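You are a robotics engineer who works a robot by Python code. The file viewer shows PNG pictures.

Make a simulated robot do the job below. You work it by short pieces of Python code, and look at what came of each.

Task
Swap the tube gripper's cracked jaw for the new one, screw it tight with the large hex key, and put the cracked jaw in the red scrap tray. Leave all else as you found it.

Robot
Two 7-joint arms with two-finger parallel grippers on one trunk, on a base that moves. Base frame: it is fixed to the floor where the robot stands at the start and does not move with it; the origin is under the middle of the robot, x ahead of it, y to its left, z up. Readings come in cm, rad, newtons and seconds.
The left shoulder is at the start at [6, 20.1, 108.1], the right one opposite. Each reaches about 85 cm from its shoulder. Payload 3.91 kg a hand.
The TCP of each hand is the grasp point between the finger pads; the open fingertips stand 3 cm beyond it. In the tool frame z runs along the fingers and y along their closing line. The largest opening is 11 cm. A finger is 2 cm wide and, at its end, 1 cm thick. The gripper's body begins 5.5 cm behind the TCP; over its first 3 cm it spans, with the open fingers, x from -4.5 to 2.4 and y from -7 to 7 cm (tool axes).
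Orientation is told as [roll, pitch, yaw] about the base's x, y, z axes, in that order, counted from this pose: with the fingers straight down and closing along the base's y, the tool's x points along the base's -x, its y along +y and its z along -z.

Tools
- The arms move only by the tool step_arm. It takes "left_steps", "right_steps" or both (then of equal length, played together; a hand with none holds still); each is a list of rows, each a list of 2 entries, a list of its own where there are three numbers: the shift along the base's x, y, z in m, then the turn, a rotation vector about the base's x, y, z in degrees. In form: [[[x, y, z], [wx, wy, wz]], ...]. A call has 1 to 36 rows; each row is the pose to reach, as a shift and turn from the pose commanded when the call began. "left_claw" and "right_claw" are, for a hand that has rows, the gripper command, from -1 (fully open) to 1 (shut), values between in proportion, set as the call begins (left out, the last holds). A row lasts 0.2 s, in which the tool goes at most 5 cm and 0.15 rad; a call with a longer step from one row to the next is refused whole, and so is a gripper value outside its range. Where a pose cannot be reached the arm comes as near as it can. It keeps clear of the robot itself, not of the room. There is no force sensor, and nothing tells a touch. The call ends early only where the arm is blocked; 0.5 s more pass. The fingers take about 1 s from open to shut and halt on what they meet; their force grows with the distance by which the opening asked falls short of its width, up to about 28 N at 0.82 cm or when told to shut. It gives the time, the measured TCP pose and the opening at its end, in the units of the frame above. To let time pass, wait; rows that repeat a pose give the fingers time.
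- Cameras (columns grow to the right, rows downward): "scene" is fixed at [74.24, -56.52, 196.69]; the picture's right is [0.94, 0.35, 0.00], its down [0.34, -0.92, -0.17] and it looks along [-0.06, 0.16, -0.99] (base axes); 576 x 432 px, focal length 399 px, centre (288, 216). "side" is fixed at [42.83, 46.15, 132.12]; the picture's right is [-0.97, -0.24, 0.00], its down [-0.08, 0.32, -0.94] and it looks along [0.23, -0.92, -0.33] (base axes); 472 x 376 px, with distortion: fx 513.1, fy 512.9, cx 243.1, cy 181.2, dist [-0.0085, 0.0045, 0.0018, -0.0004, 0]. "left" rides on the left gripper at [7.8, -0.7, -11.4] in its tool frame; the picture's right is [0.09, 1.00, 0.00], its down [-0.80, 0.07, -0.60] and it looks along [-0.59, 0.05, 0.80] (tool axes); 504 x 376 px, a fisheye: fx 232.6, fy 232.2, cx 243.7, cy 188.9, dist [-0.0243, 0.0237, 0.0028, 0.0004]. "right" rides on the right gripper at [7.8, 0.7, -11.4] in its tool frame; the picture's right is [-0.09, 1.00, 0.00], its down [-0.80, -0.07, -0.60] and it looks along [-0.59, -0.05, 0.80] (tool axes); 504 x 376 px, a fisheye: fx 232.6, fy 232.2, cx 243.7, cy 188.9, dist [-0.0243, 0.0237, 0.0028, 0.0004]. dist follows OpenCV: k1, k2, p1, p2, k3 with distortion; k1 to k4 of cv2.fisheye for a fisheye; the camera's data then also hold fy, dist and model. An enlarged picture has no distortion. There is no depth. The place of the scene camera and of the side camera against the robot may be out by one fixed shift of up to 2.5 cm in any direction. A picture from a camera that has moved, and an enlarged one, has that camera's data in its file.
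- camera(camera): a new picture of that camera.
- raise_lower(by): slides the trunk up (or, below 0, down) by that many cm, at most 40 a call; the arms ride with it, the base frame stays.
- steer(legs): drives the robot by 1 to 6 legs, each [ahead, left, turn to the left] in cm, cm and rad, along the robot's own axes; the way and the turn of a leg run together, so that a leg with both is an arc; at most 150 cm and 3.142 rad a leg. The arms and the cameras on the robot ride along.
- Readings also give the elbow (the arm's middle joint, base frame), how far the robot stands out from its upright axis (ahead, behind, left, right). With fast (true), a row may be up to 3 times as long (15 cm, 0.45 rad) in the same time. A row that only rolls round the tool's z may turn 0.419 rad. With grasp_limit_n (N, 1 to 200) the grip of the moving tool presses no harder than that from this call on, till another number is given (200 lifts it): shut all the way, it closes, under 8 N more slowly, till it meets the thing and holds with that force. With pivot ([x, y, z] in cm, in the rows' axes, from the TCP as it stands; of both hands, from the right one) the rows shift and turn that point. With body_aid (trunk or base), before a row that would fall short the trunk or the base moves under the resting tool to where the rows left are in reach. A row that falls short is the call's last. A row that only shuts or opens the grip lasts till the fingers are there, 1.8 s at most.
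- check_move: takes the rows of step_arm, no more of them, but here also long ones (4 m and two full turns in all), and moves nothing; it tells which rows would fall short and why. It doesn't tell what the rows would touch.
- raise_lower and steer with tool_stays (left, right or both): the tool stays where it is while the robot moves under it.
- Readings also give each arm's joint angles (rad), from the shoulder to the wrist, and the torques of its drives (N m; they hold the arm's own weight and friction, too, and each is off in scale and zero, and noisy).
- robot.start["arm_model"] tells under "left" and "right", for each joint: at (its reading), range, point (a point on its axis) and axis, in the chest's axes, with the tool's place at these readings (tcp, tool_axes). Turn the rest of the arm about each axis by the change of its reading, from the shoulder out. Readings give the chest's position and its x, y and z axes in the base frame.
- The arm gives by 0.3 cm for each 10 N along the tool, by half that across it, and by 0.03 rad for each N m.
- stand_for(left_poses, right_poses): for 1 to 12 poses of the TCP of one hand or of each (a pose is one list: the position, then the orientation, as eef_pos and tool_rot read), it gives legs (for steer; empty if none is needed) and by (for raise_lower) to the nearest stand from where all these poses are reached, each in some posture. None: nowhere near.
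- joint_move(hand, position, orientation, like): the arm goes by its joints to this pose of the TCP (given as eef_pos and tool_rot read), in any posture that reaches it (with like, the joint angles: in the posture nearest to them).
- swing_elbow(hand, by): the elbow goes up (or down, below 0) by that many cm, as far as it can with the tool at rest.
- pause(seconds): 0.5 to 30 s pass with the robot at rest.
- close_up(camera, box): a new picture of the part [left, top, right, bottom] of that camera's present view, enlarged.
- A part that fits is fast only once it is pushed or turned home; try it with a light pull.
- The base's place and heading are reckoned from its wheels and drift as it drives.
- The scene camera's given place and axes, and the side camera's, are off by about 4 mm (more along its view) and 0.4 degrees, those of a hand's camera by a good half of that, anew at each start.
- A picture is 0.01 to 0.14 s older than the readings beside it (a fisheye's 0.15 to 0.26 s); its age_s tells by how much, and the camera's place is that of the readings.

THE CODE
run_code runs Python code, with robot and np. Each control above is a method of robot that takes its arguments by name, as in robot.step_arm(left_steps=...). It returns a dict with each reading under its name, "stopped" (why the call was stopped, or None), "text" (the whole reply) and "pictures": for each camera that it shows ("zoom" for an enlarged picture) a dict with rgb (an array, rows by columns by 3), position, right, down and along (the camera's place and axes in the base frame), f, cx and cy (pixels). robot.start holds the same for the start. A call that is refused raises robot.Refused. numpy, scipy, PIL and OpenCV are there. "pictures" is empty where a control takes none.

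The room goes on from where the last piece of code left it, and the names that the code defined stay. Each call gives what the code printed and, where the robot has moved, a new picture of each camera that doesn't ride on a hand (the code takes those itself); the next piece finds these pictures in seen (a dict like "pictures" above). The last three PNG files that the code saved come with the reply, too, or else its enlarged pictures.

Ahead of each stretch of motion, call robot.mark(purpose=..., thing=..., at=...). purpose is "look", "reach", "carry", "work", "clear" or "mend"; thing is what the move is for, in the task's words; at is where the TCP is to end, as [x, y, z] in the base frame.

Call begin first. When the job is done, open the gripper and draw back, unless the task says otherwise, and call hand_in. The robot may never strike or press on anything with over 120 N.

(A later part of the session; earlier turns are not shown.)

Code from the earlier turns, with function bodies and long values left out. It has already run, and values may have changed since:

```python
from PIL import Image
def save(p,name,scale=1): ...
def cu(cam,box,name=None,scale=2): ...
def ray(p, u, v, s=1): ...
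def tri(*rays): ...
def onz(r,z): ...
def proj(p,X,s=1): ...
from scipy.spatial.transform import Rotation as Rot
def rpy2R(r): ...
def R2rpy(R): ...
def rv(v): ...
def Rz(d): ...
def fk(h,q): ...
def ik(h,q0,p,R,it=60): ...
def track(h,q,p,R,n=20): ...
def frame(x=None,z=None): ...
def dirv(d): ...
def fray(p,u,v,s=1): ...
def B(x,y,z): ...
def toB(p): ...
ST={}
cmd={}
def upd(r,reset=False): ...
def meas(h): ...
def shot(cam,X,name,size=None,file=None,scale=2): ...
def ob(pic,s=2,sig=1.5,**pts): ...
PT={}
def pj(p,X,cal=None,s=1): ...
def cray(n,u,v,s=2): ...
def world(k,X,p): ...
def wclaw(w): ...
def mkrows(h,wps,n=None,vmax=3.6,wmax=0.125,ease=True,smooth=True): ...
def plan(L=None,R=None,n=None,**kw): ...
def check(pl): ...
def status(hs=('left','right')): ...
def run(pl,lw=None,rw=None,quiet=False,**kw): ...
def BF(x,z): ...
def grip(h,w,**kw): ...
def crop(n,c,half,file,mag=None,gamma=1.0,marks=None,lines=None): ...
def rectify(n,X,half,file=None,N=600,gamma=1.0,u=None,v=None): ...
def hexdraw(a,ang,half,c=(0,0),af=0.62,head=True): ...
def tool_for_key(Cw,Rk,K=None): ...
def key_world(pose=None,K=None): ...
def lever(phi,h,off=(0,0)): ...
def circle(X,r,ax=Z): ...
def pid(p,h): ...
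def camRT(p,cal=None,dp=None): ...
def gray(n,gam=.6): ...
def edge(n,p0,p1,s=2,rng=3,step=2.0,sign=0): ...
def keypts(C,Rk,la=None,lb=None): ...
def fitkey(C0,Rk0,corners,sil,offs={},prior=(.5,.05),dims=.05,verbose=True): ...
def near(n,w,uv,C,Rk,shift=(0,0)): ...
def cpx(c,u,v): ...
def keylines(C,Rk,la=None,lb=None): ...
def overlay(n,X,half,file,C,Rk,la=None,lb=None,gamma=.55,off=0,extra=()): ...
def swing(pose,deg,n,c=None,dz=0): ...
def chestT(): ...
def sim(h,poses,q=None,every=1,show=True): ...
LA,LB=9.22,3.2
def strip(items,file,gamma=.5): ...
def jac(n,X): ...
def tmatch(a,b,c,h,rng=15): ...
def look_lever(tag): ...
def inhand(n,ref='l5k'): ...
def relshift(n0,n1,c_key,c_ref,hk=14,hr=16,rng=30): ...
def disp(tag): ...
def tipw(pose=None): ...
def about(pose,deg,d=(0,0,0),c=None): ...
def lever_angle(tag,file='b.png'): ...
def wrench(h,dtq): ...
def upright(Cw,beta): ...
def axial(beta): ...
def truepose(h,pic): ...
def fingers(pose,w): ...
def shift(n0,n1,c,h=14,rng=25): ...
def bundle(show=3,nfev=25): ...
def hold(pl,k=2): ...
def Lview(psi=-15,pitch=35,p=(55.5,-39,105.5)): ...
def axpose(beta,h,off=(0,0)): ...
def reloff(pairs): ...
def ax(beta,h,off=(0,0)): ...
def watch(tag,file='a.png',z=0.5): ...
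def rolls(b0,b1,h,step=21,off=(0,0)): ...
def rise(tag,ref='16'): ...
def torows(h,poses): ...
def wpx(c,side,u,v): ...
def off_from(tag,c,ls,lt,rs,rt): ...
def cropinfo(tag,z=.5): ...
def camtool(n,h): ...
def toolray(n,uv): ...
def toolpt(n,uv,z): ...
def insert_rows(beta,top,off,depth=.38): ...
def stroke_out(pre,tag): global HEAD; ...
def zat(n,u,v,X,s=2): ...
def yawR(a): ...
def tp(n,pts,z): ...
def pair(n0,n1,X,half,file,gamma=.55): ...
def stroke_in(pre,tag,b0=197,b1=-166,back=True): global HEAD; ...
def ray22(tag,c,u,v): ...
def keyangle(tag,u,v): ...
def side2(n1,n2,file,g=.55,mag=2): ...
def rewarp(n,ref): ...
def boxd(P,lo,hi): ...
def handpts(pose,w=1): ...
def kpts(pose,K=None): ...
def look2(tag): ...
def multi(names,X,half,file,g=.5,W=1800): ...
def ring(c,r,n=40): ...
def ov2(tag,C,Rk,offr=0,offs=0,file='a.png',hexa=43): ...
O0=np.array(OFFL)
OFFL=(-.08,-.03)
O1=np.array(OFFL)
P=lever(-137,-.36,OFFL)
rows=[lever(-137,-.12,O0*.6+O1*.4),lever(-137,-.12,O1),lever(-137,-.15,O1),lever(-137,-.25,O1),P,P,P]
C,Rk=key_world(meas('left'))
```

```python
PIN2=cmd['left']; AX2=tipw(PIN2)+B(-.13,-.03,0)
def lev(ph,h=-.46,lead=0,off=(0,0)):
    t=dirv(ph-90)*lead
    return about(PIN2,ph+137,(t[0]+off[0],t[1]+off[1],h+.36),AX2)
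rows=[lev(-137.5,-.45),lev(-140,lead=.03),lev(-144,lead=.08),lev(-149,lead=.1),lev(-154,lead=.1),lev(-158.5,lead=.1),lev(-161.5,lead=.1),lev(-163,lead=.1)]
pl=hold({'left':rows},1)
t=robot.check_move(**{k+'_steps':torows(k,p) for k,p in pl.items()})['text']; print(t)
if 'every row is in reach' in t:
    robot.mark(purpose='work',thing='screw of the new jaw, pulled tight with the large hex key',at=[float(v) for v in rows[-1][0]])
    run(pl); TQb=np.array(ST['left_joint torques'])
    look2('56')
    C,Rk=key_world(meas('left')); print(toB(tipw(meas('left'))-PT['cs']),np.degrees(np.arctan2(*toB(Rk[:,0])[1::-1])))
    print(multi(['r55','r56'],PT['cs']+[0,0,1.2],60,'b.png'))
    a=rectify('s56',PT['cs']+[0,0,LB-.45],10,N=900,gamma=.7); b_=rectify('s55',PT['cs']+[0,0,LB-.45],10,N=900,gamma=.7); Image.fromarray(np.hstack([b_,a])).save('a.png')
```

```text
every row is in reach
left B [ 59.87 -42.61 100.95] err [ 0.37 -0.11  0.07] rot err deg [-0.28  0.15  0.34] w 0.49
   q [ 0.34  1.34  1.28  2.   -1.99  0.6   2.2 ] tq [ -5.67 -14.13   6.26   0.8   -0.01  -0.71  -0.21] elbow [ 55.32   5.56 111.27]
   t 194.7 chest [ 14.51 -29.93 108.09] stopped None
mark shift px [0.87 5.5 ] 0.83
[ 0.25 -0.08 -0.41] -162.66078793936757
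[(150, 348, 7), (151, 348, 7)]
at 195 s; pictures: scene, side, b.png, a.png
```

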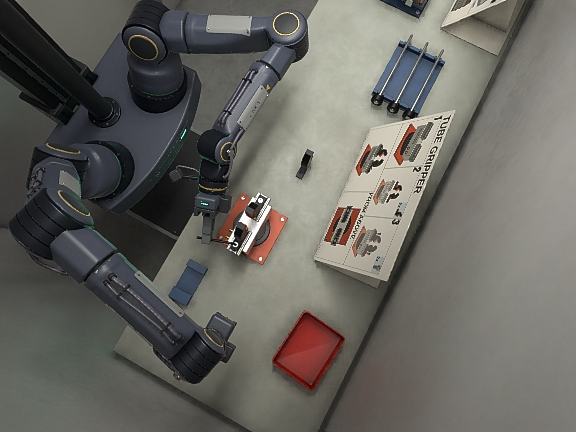

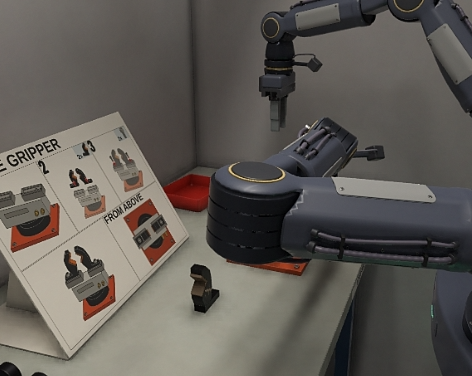

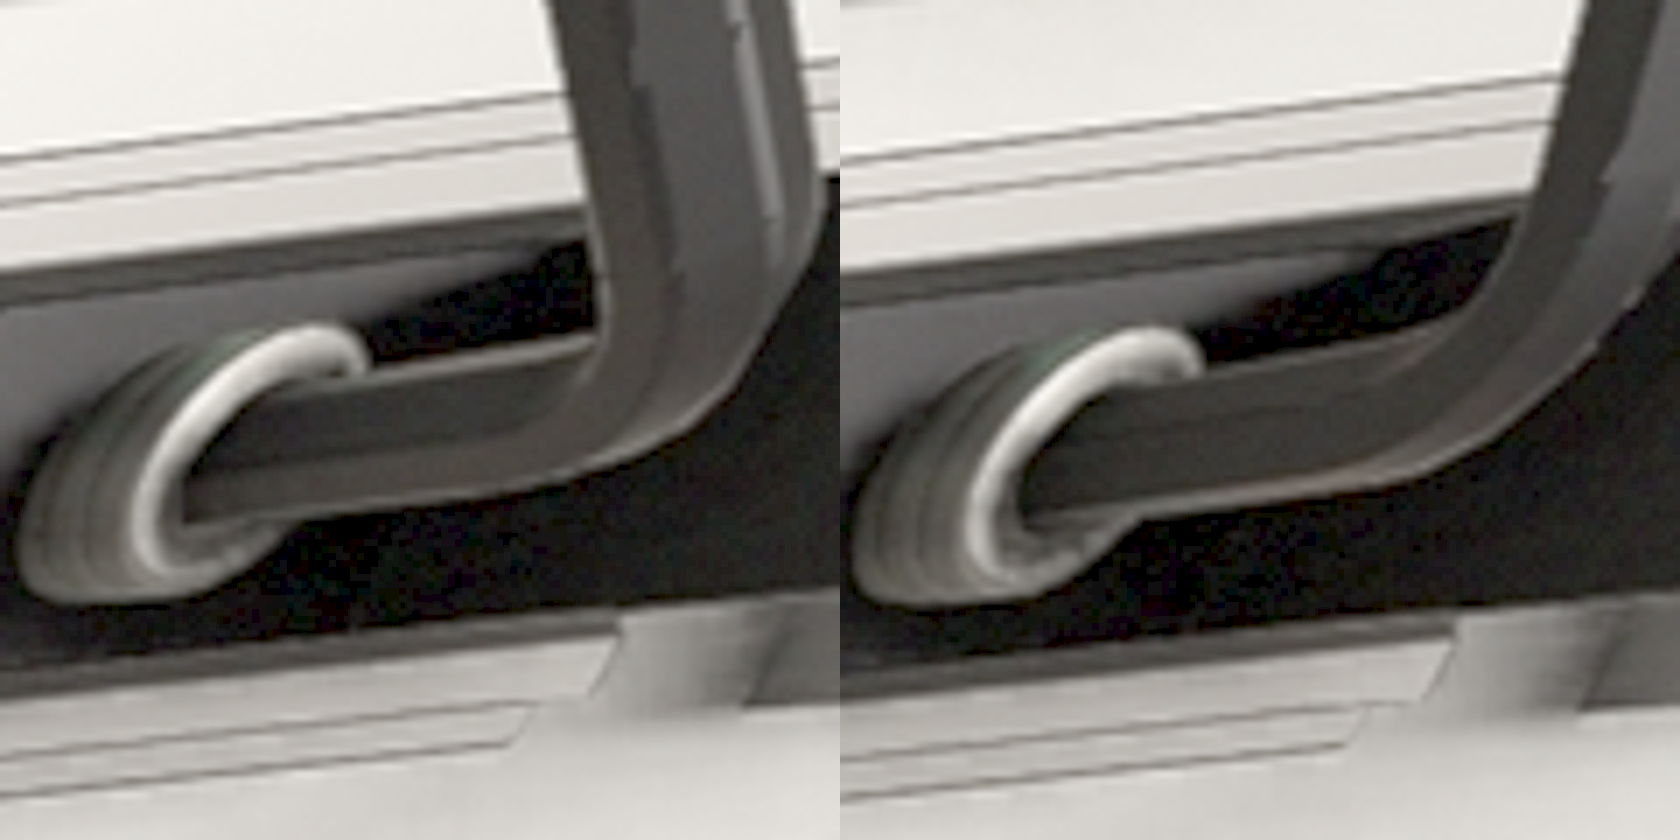

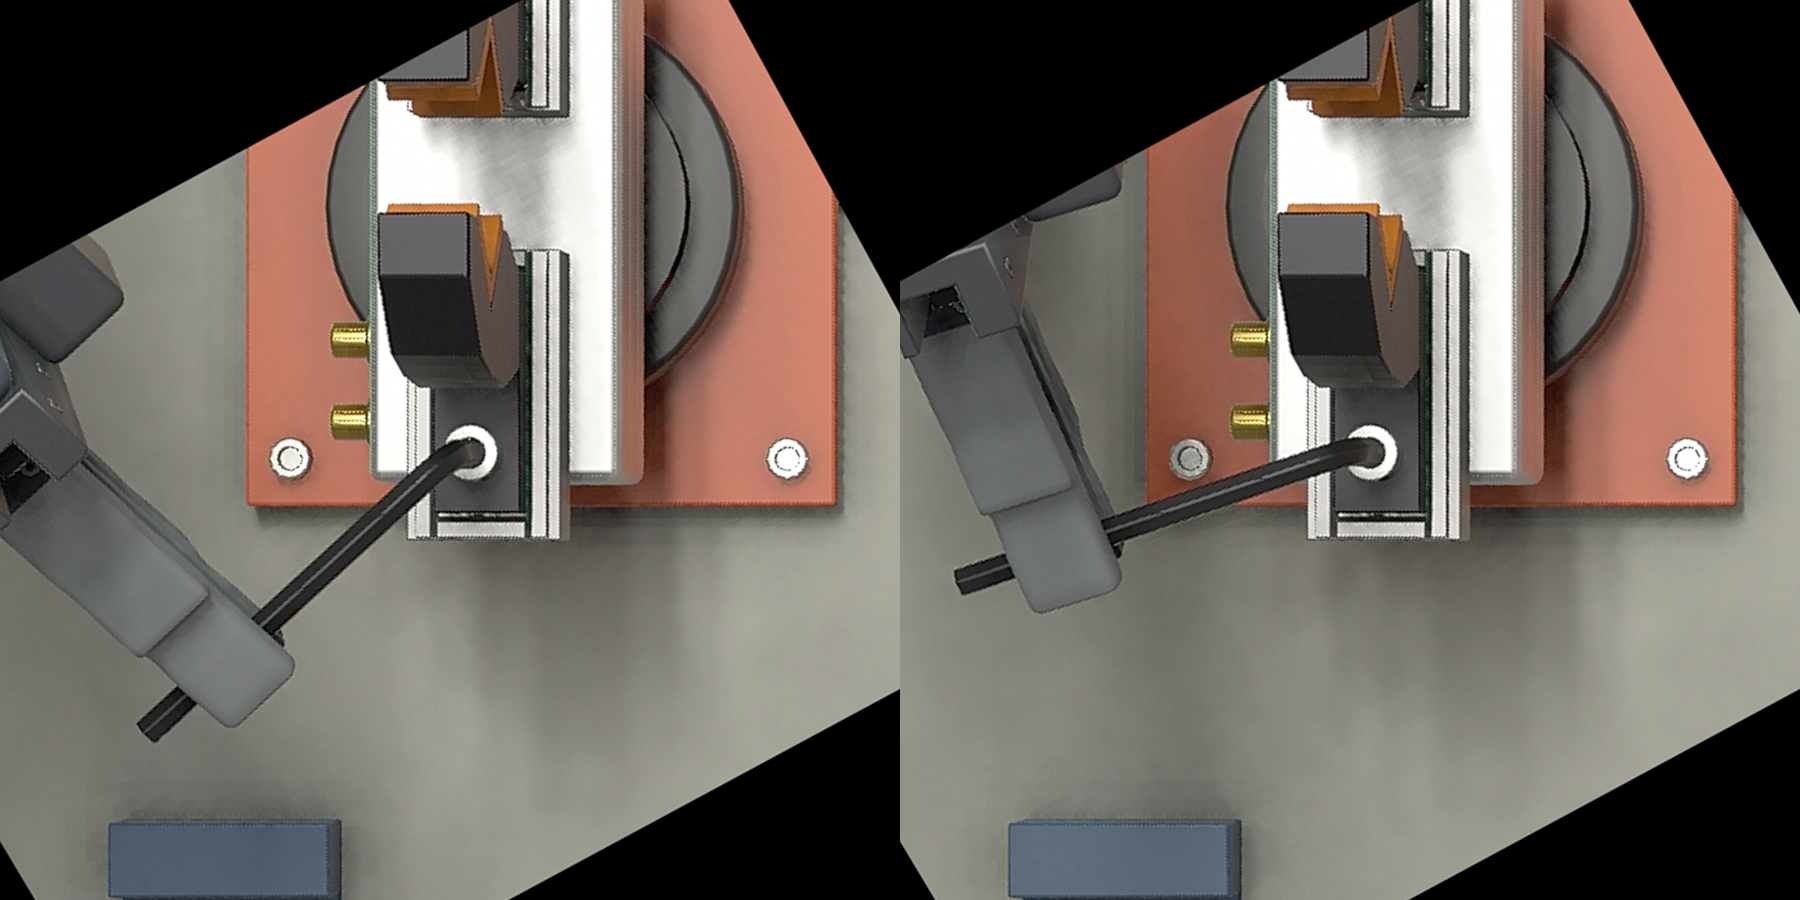

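```python
rows=[lev(-161,-.35),lev(-160.5,0),lev(-160,.35)]+[lev(p,.55) for p in(-156,-149,-142,-135,-128,-121,-114,-108,-103)]+[lev(-100.5,.45),lev(-99.5,.3)]
pl=hold({'left':rows},2)
t=robot.check_move(**{k+'_steps':torows(k,p) for k,p in pl.items()})['text']; print(t)
if 'every row is in reach' in t:
    robot.mark(purpose='work',thing='large hex key, set one flat back for another pull on the screw',at=[float(v) for v in rows[-1][0]])
    run(pl); TQc=np.array(ST['left_joint torques'])
    look2('57')
    C,Rk=key_world(meas('left')); print(toB(tipw(meas('left'))-PT['cs']),np.degrees(np.arctan2(*toB(Rk[:,0])[1::-1])))
    print(multi(['r8','r57'],PT['cs']+[0,0,1.2],60,'b.png'))
    ov2('57',C+.13*Rk[:,0]+B(-.08,0,-.04),Rk,offr=np.array([22,-3])/8,offs=np.array([.6,.2]),hexa=20)
```

```text
every row is in reach
left B [ 63.77 -48.65 101.64] err [ 0.21 -0.   -0.  ] rot err deg [ 0.27  0.2  -0.02] w 0.49
   q [-0.25  1.76  1.47  1.64 -2.74  1.85  3.01] tq [ -4.78 -16.38   5.26  -0.45  -0.87  -0.09   0.01] elbow [ 56.6  -17.19 104.53]
   t 198.1 chest [ 14.51 -29.88 107.77] stopped None
mark shift px [-1.    2.95] 0.73
[0.07 0.06 0.31] -99.52083891595088
[(156, 350, 7), (151, 348, 7)]
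r57 (156, 352, 8)
s57 (267, 154, 10)
at 198 s; pictures: scene, side, b.png, a.png
```

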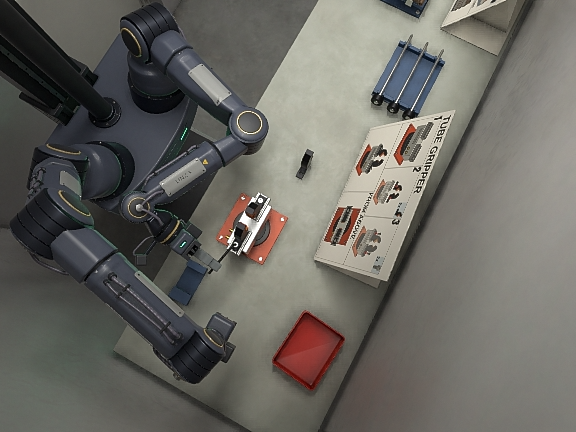

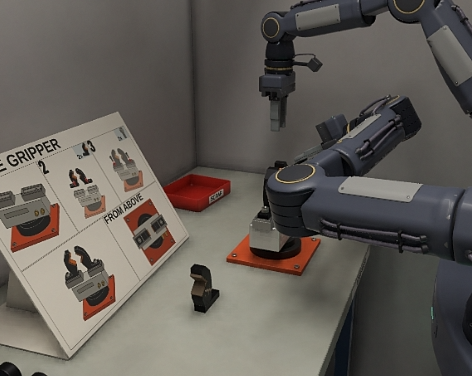

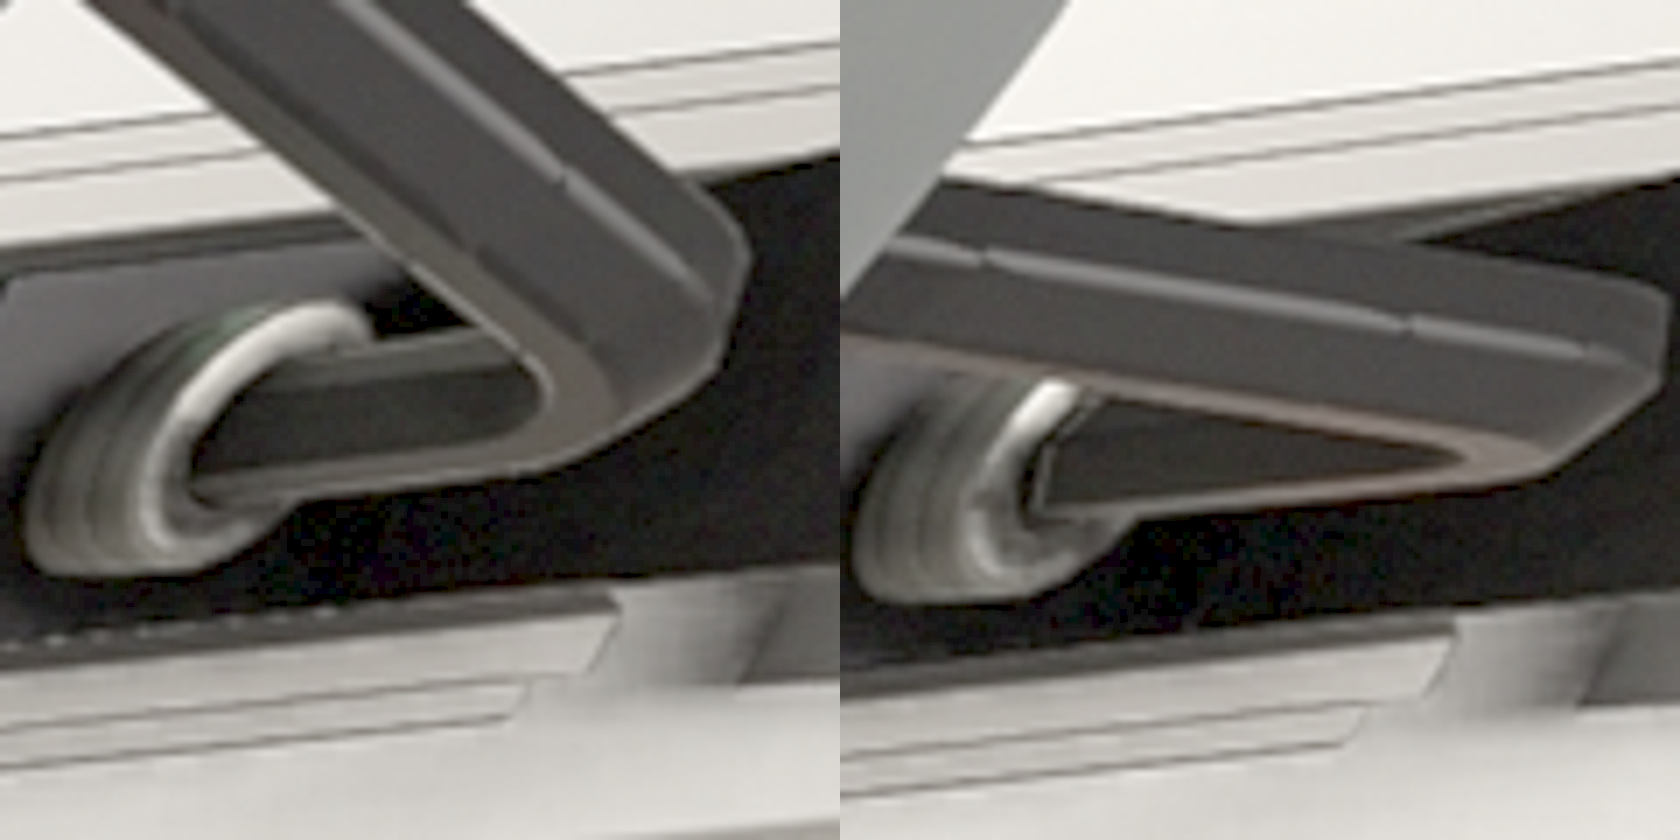

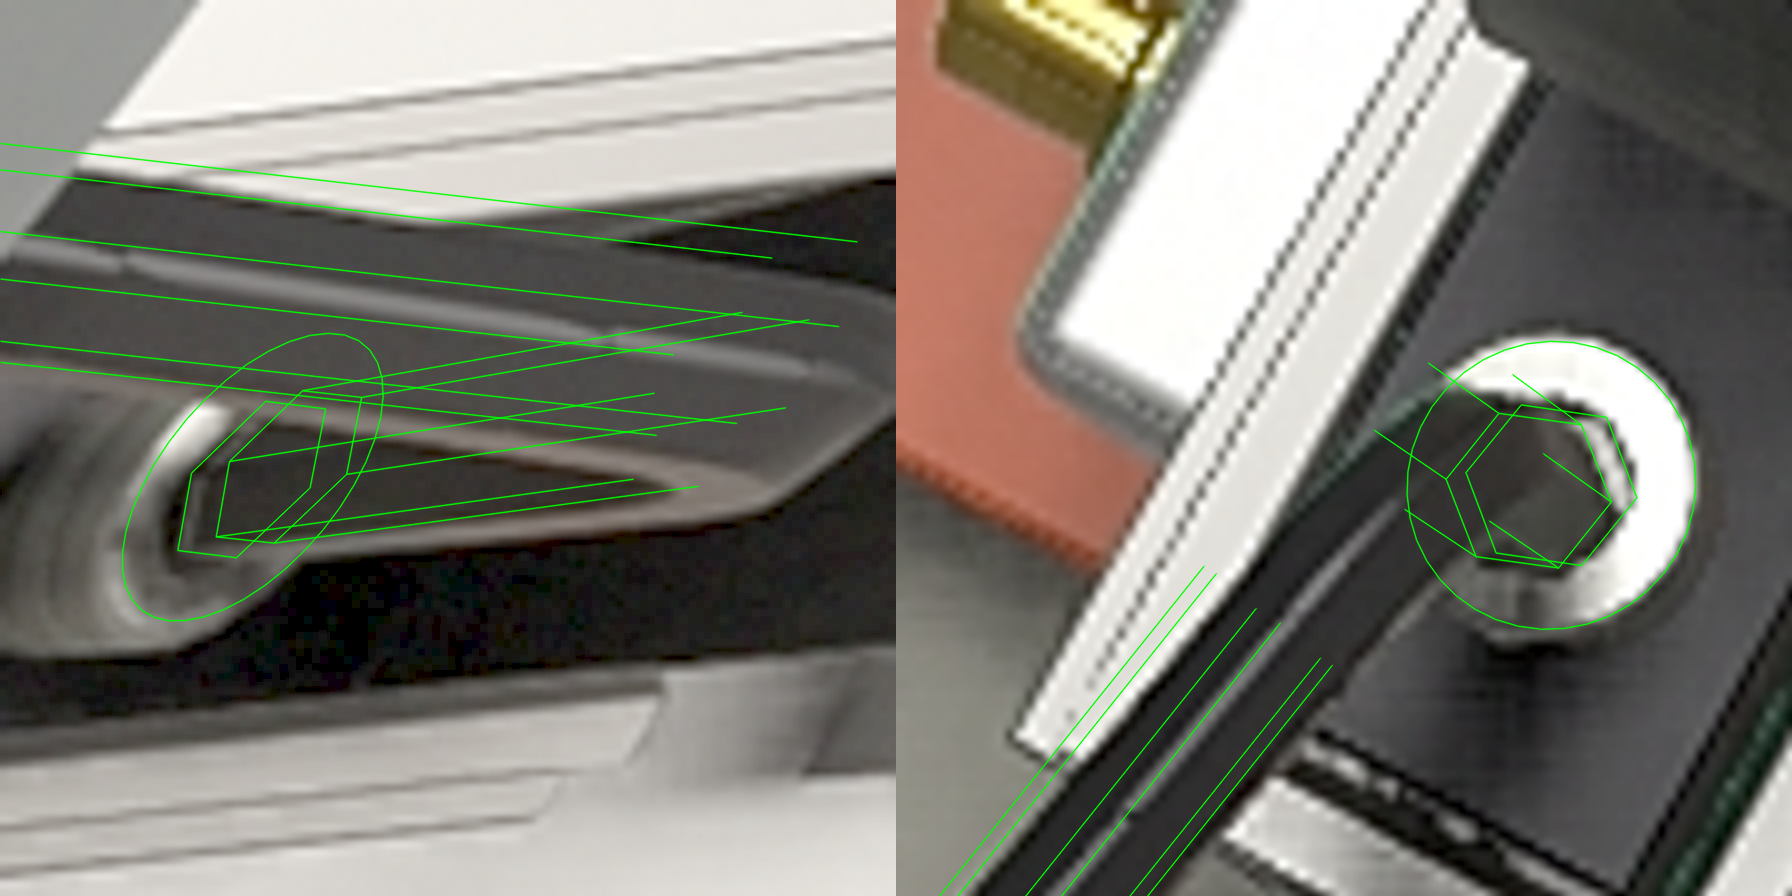

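```python
o2=(0,.07)
rows=[lev(-99.5,.15,off=o2),lev(-99.5,0,off=o2),lev(-99.7,-.15,off=o2),lev(-100,-.28,off=o2),lev(-100.3,-.4,off=o2)]
pl=hold({'left':rows},2)
run(pl); TQd=np.array(ST['left_joint torques'])
look2('58')
C,Rk=key_world(meas('left')); print(toB(tipw(meas('left'))-PT['cs']),np.degrees(np.arctan2(*toB(Rk[:,0])[1::-1])))
print(multi(['r57','r58'],PT['cs']+[0,0,1.2],60,'b.png'))
ov2('58',C+.13*Rk[:,0]+B(-.05,-.02,-.1),Rk,offr=np.array([22,-3])/8,offs=np.array([.6,.2]),hexa=20)
```

```text
left B [ 63.66 -48.69 101.17] err [ 0.18 -0.16  0.23] rot err deg [ 0.42 -0.59 -0.14] w 0.49
   q [-0.24  1.77  1.45  1.66 -2.75  1.84  3.02] tq [ -2.91 -13.25   3.93  -0.79   0.2    0.62   0.37] elbow [ 56.26 -16.72 104.33]
   t 199.6 chest [ 14.47 -29.9  107.77] stopped None
mark shift px [-2.09  3.96] 0.71
[ 0.12 -0.03 -0.1 ] -100.43757138816018
[(151, 348, 7), (156, 347, 7)]
r58 (160, 352, 8)
s58 (267, 154, 10)
at 200 s; pictures: scene, side, b.png, a.png
```

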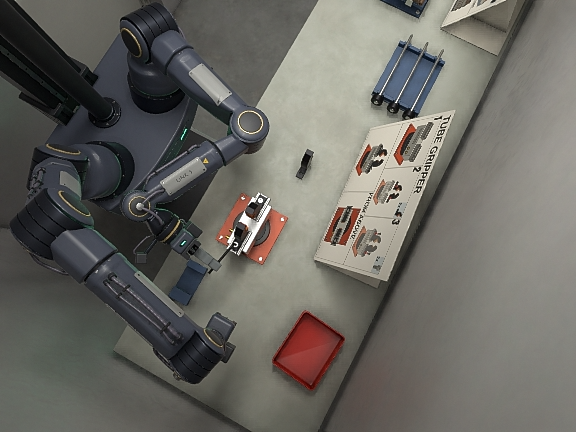

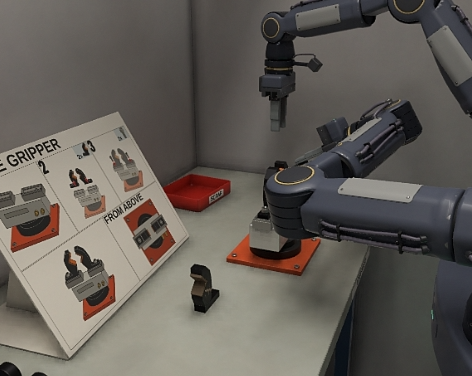

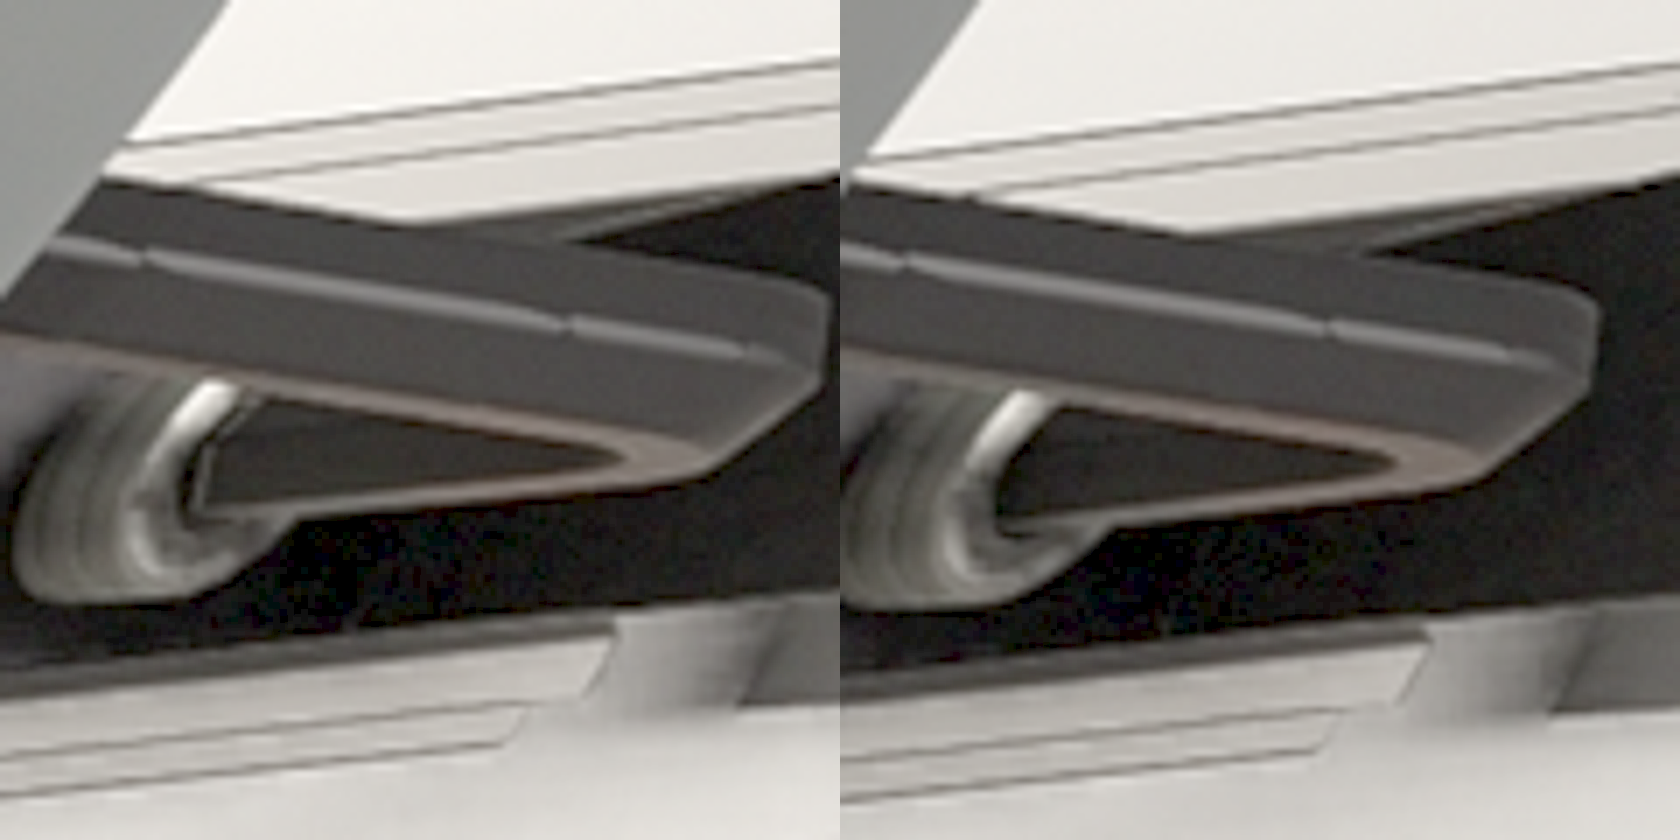

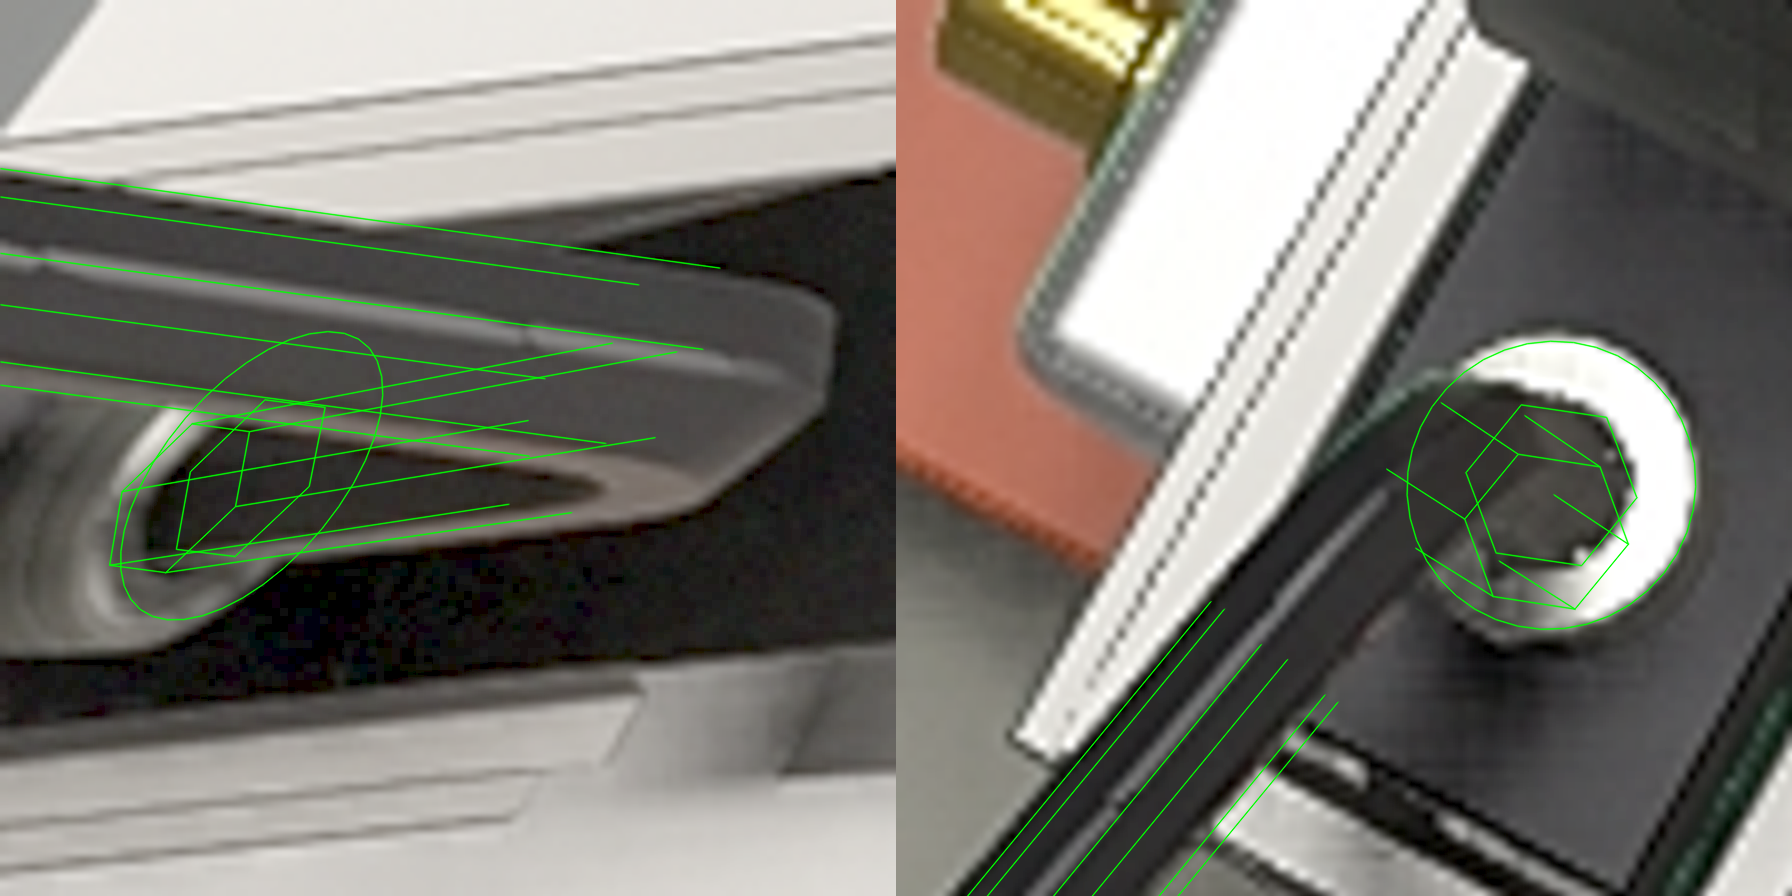

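```python
o2=(0.01,.02)
rows=[lev(-98.5,-.28,off=o2),lev(-96.5,-.28,off=o2),lev(-97,-.3,off=o2),lev(-99,-.34,off=o2),lev(-101,-.4,off=o2)]
pl=hold({'left':rows},2)
run(pl); TQd=np.array(ST['left_joint torques'])
look2('59')
C,Rk=key_world(meas('left')); print(toB(tipw(meas('left'))-PT['cs']),np.degrees(np.arctan2(*toB(Rk[:,0])[1::-1])))
print(multi(['r58','r59'],PT['cs']+[0,0,1.2],60,'b.png'))
print(multi(['s58','s59'],PT['cs']+B(-.3,-.6,1),45,'a.png',g=.7))
```

```text
left B [ 63.45 -48.52 100.97] err [0.04 0.03 0.03] rot err deg [0.07 0.06 0.39] w 0.49
   q [-0.23  1.8   1.46  1.67 -2.77  1.83  3.  ] tq [ -5.94 -14.98   5.02   0.52  -0.4   -0.28   0.09] elbow [ 56.34 -16.75 103.7 ]
   t 201.1 chest [ 14.42 -29.9  108.47] stopped None
mark shift px [-0.83  4.19] 0.71
[-0.12  0.11 -0.37] -100.60945872669943
[(156, 347, 7), (155, 347, 7)]
[(270, 164, 10), (270, 164, 10)]
at 201 s; pictures: scene, side, b.png, a.png
```

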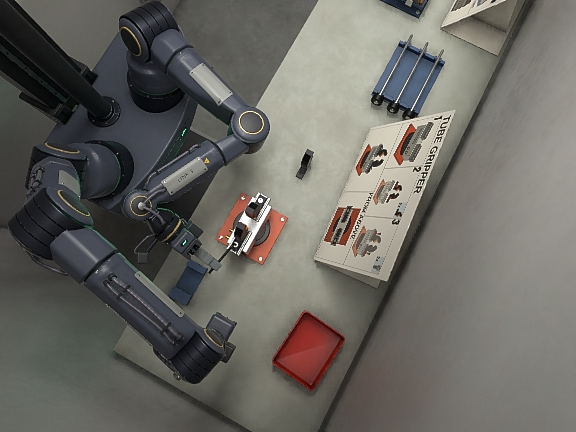

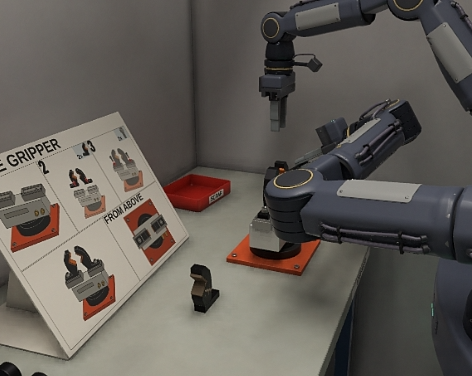

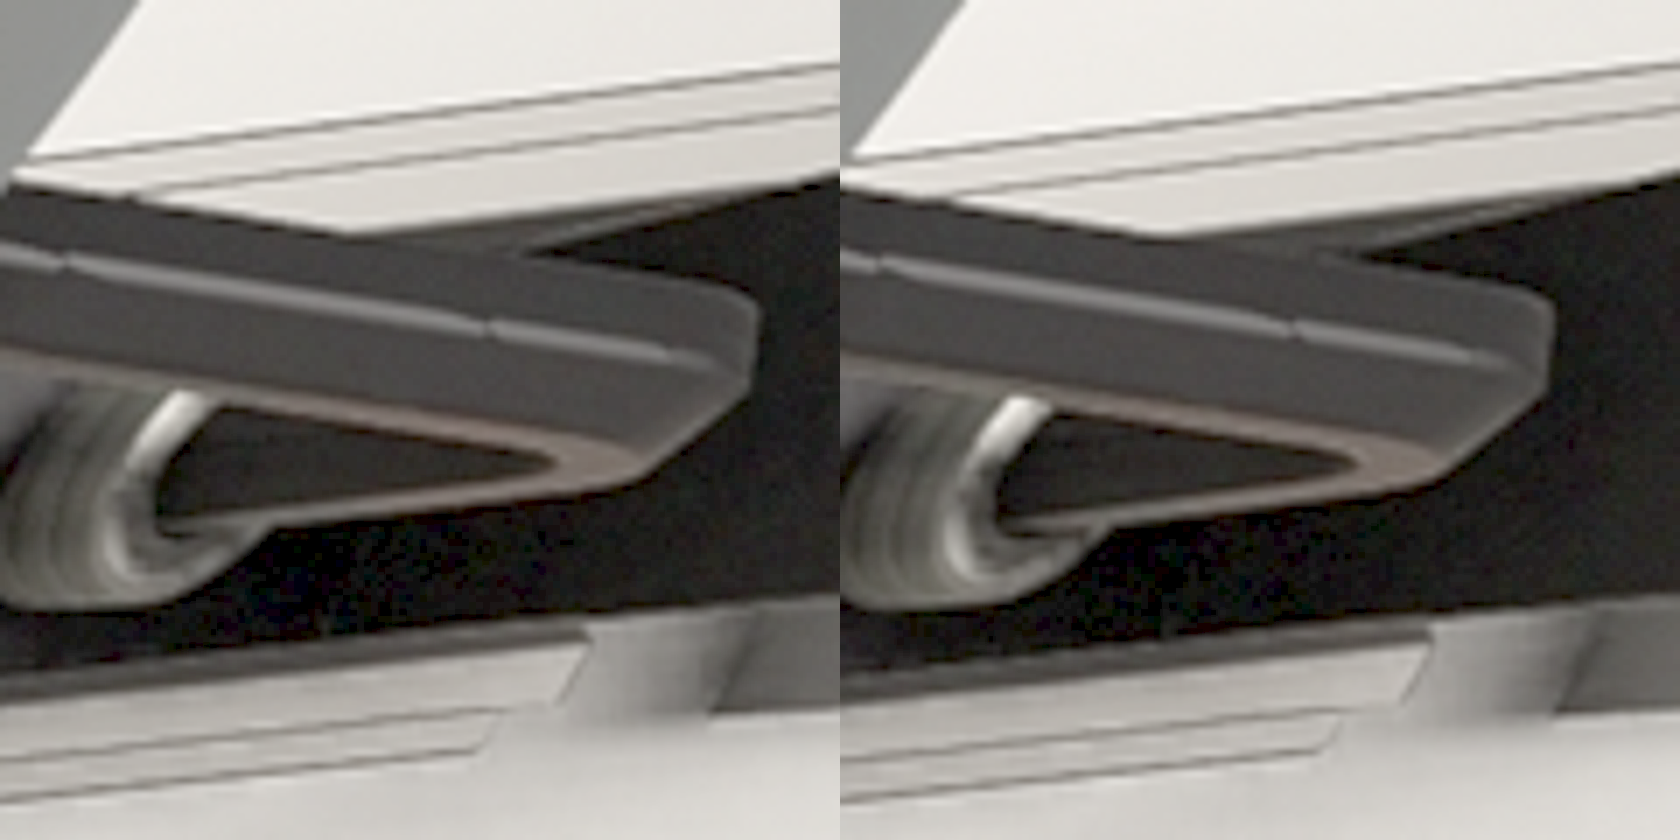

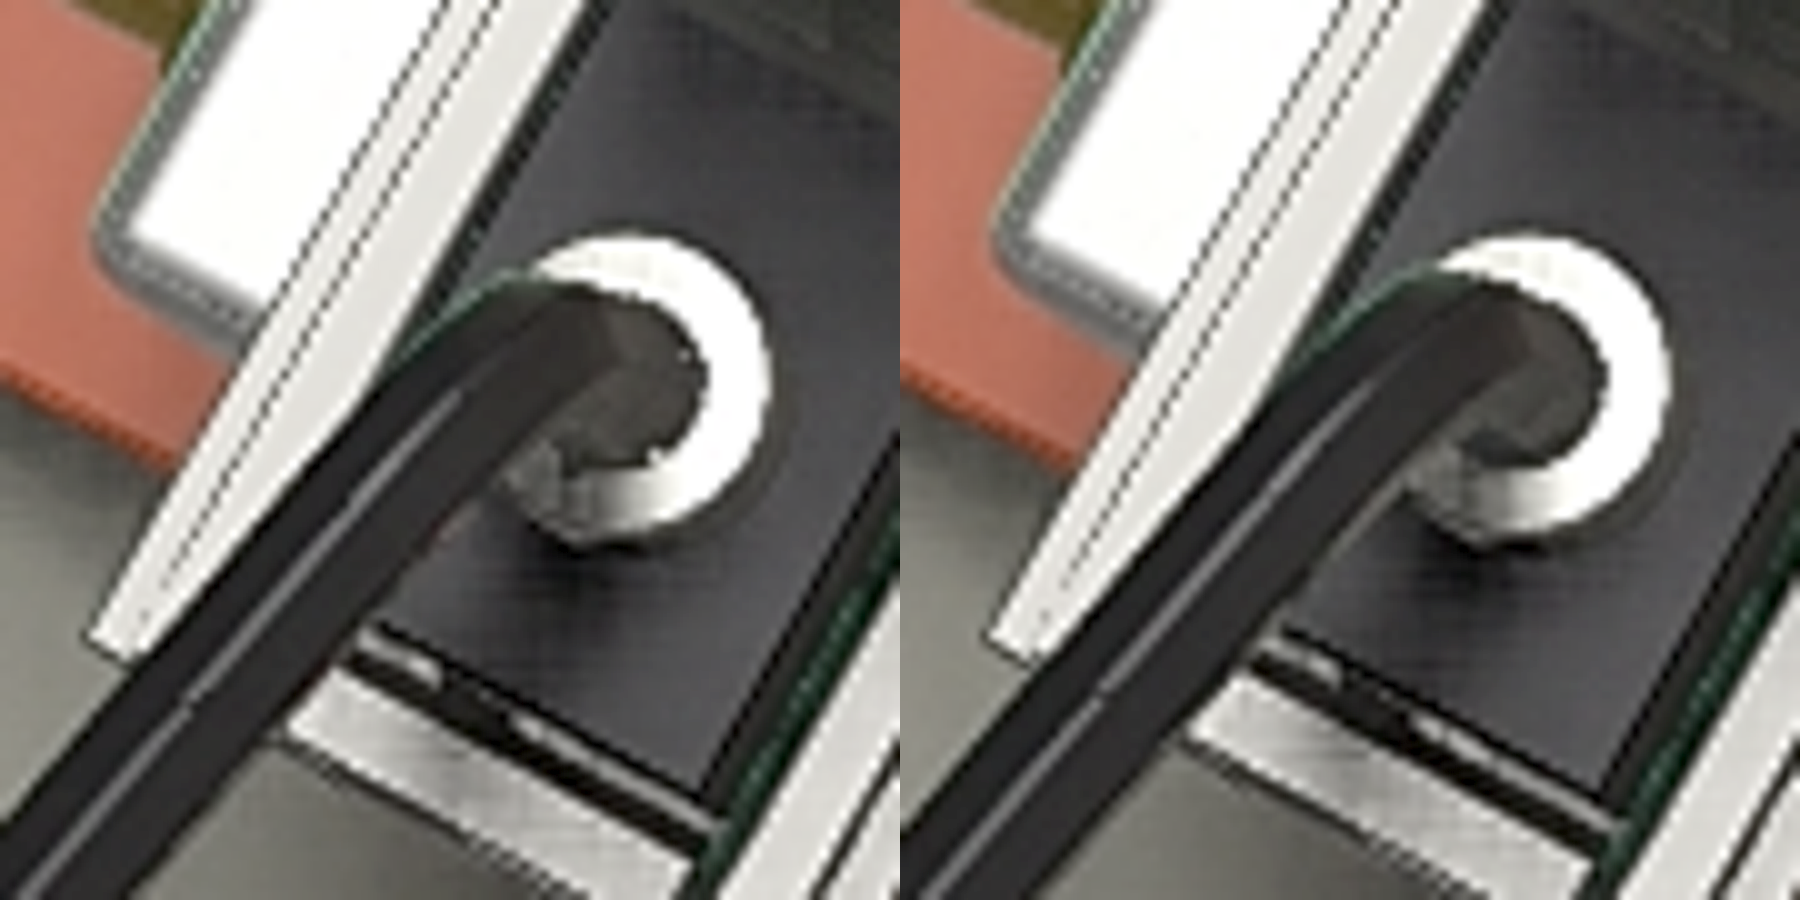

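```python
robot.mark(purpose='work',thing='screw of the new jaw, pulled tight with the large hex key',at=[float(v) for v in lev(-140)[0]])
ph=-101; LOG=[]
def lag(ph):
    p,R=meas('left'); e=toB(p-cmd['left'][0])-np.array([.15,0,0]); w=toB(np.degrees(Rot.from_matrix(R@cmd['left'][1].T).as_rotvec()))
    return e@dirv(ph+90),w[2],e,w
for tgt in(-111,-121,-131):
    rows=[lev(ph+(tgt-ph)*f,lead=.1) for f in(.5,1)]
    run({'left':rows},quiet=True); ph=tgt
    lt,lr,e,w=lag(ph); tq=np.array(ST['left_joint torques']); LOG.append((ph,np.array(ST['left_joint angles']),tq))
    print(ph,'lag cm',round(lt,2),'deg',round(lr,2),e,w,'tq',tq,'w',ST['left_width'],ST['stopped'])
    if lt>.4 or lr>1.3 or ST['stopped']: break
look2('60')
print(multi(['r55','r60'],PT['cs']+[0,0,1.2],60,'b.png'))
a=rectify('s60',PT['cs']+[0,0,LB-.45],10,N=900,gamma=.7); b_=rectify('s59',PT['cs']+[0,0,LB-.45],10,N=900,gamma=.7); Image.fromarray(np.hstack([b_,a])).save('a.png')
```

```text
-111 lag cm 0.16 deg 0.25 [ 0.13 -0.1   0.05] [-0.39 -0.21  0.25] tq [ -6.25 -11.61   3.52   1.79   0.53  -0.12   0.04] w 0.49 None
-121 lag cm 0.23 deg 0.28 [ 0.22 -0.08  0.04] [-0.52 -0.21  0.28] tq [ -5.37 -12.18   3.34   1.68   0.7   -0.09  -0.15] w 0.49 None
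-131 lag cm 0.2 deg 0.37 [ 0.2  -0.07  0.21] [-0.55 -0.19  0.37] tq [ -5.35 -12.04   3.39   1.49   0.76   0.19  -0.07] w 0.49 None
mark shift px [0.08 4.69] 0.83
[(150, 348, 7), (155, 347, 7)]
at 203 s; pictures: scene, side, b.png, a.png
```

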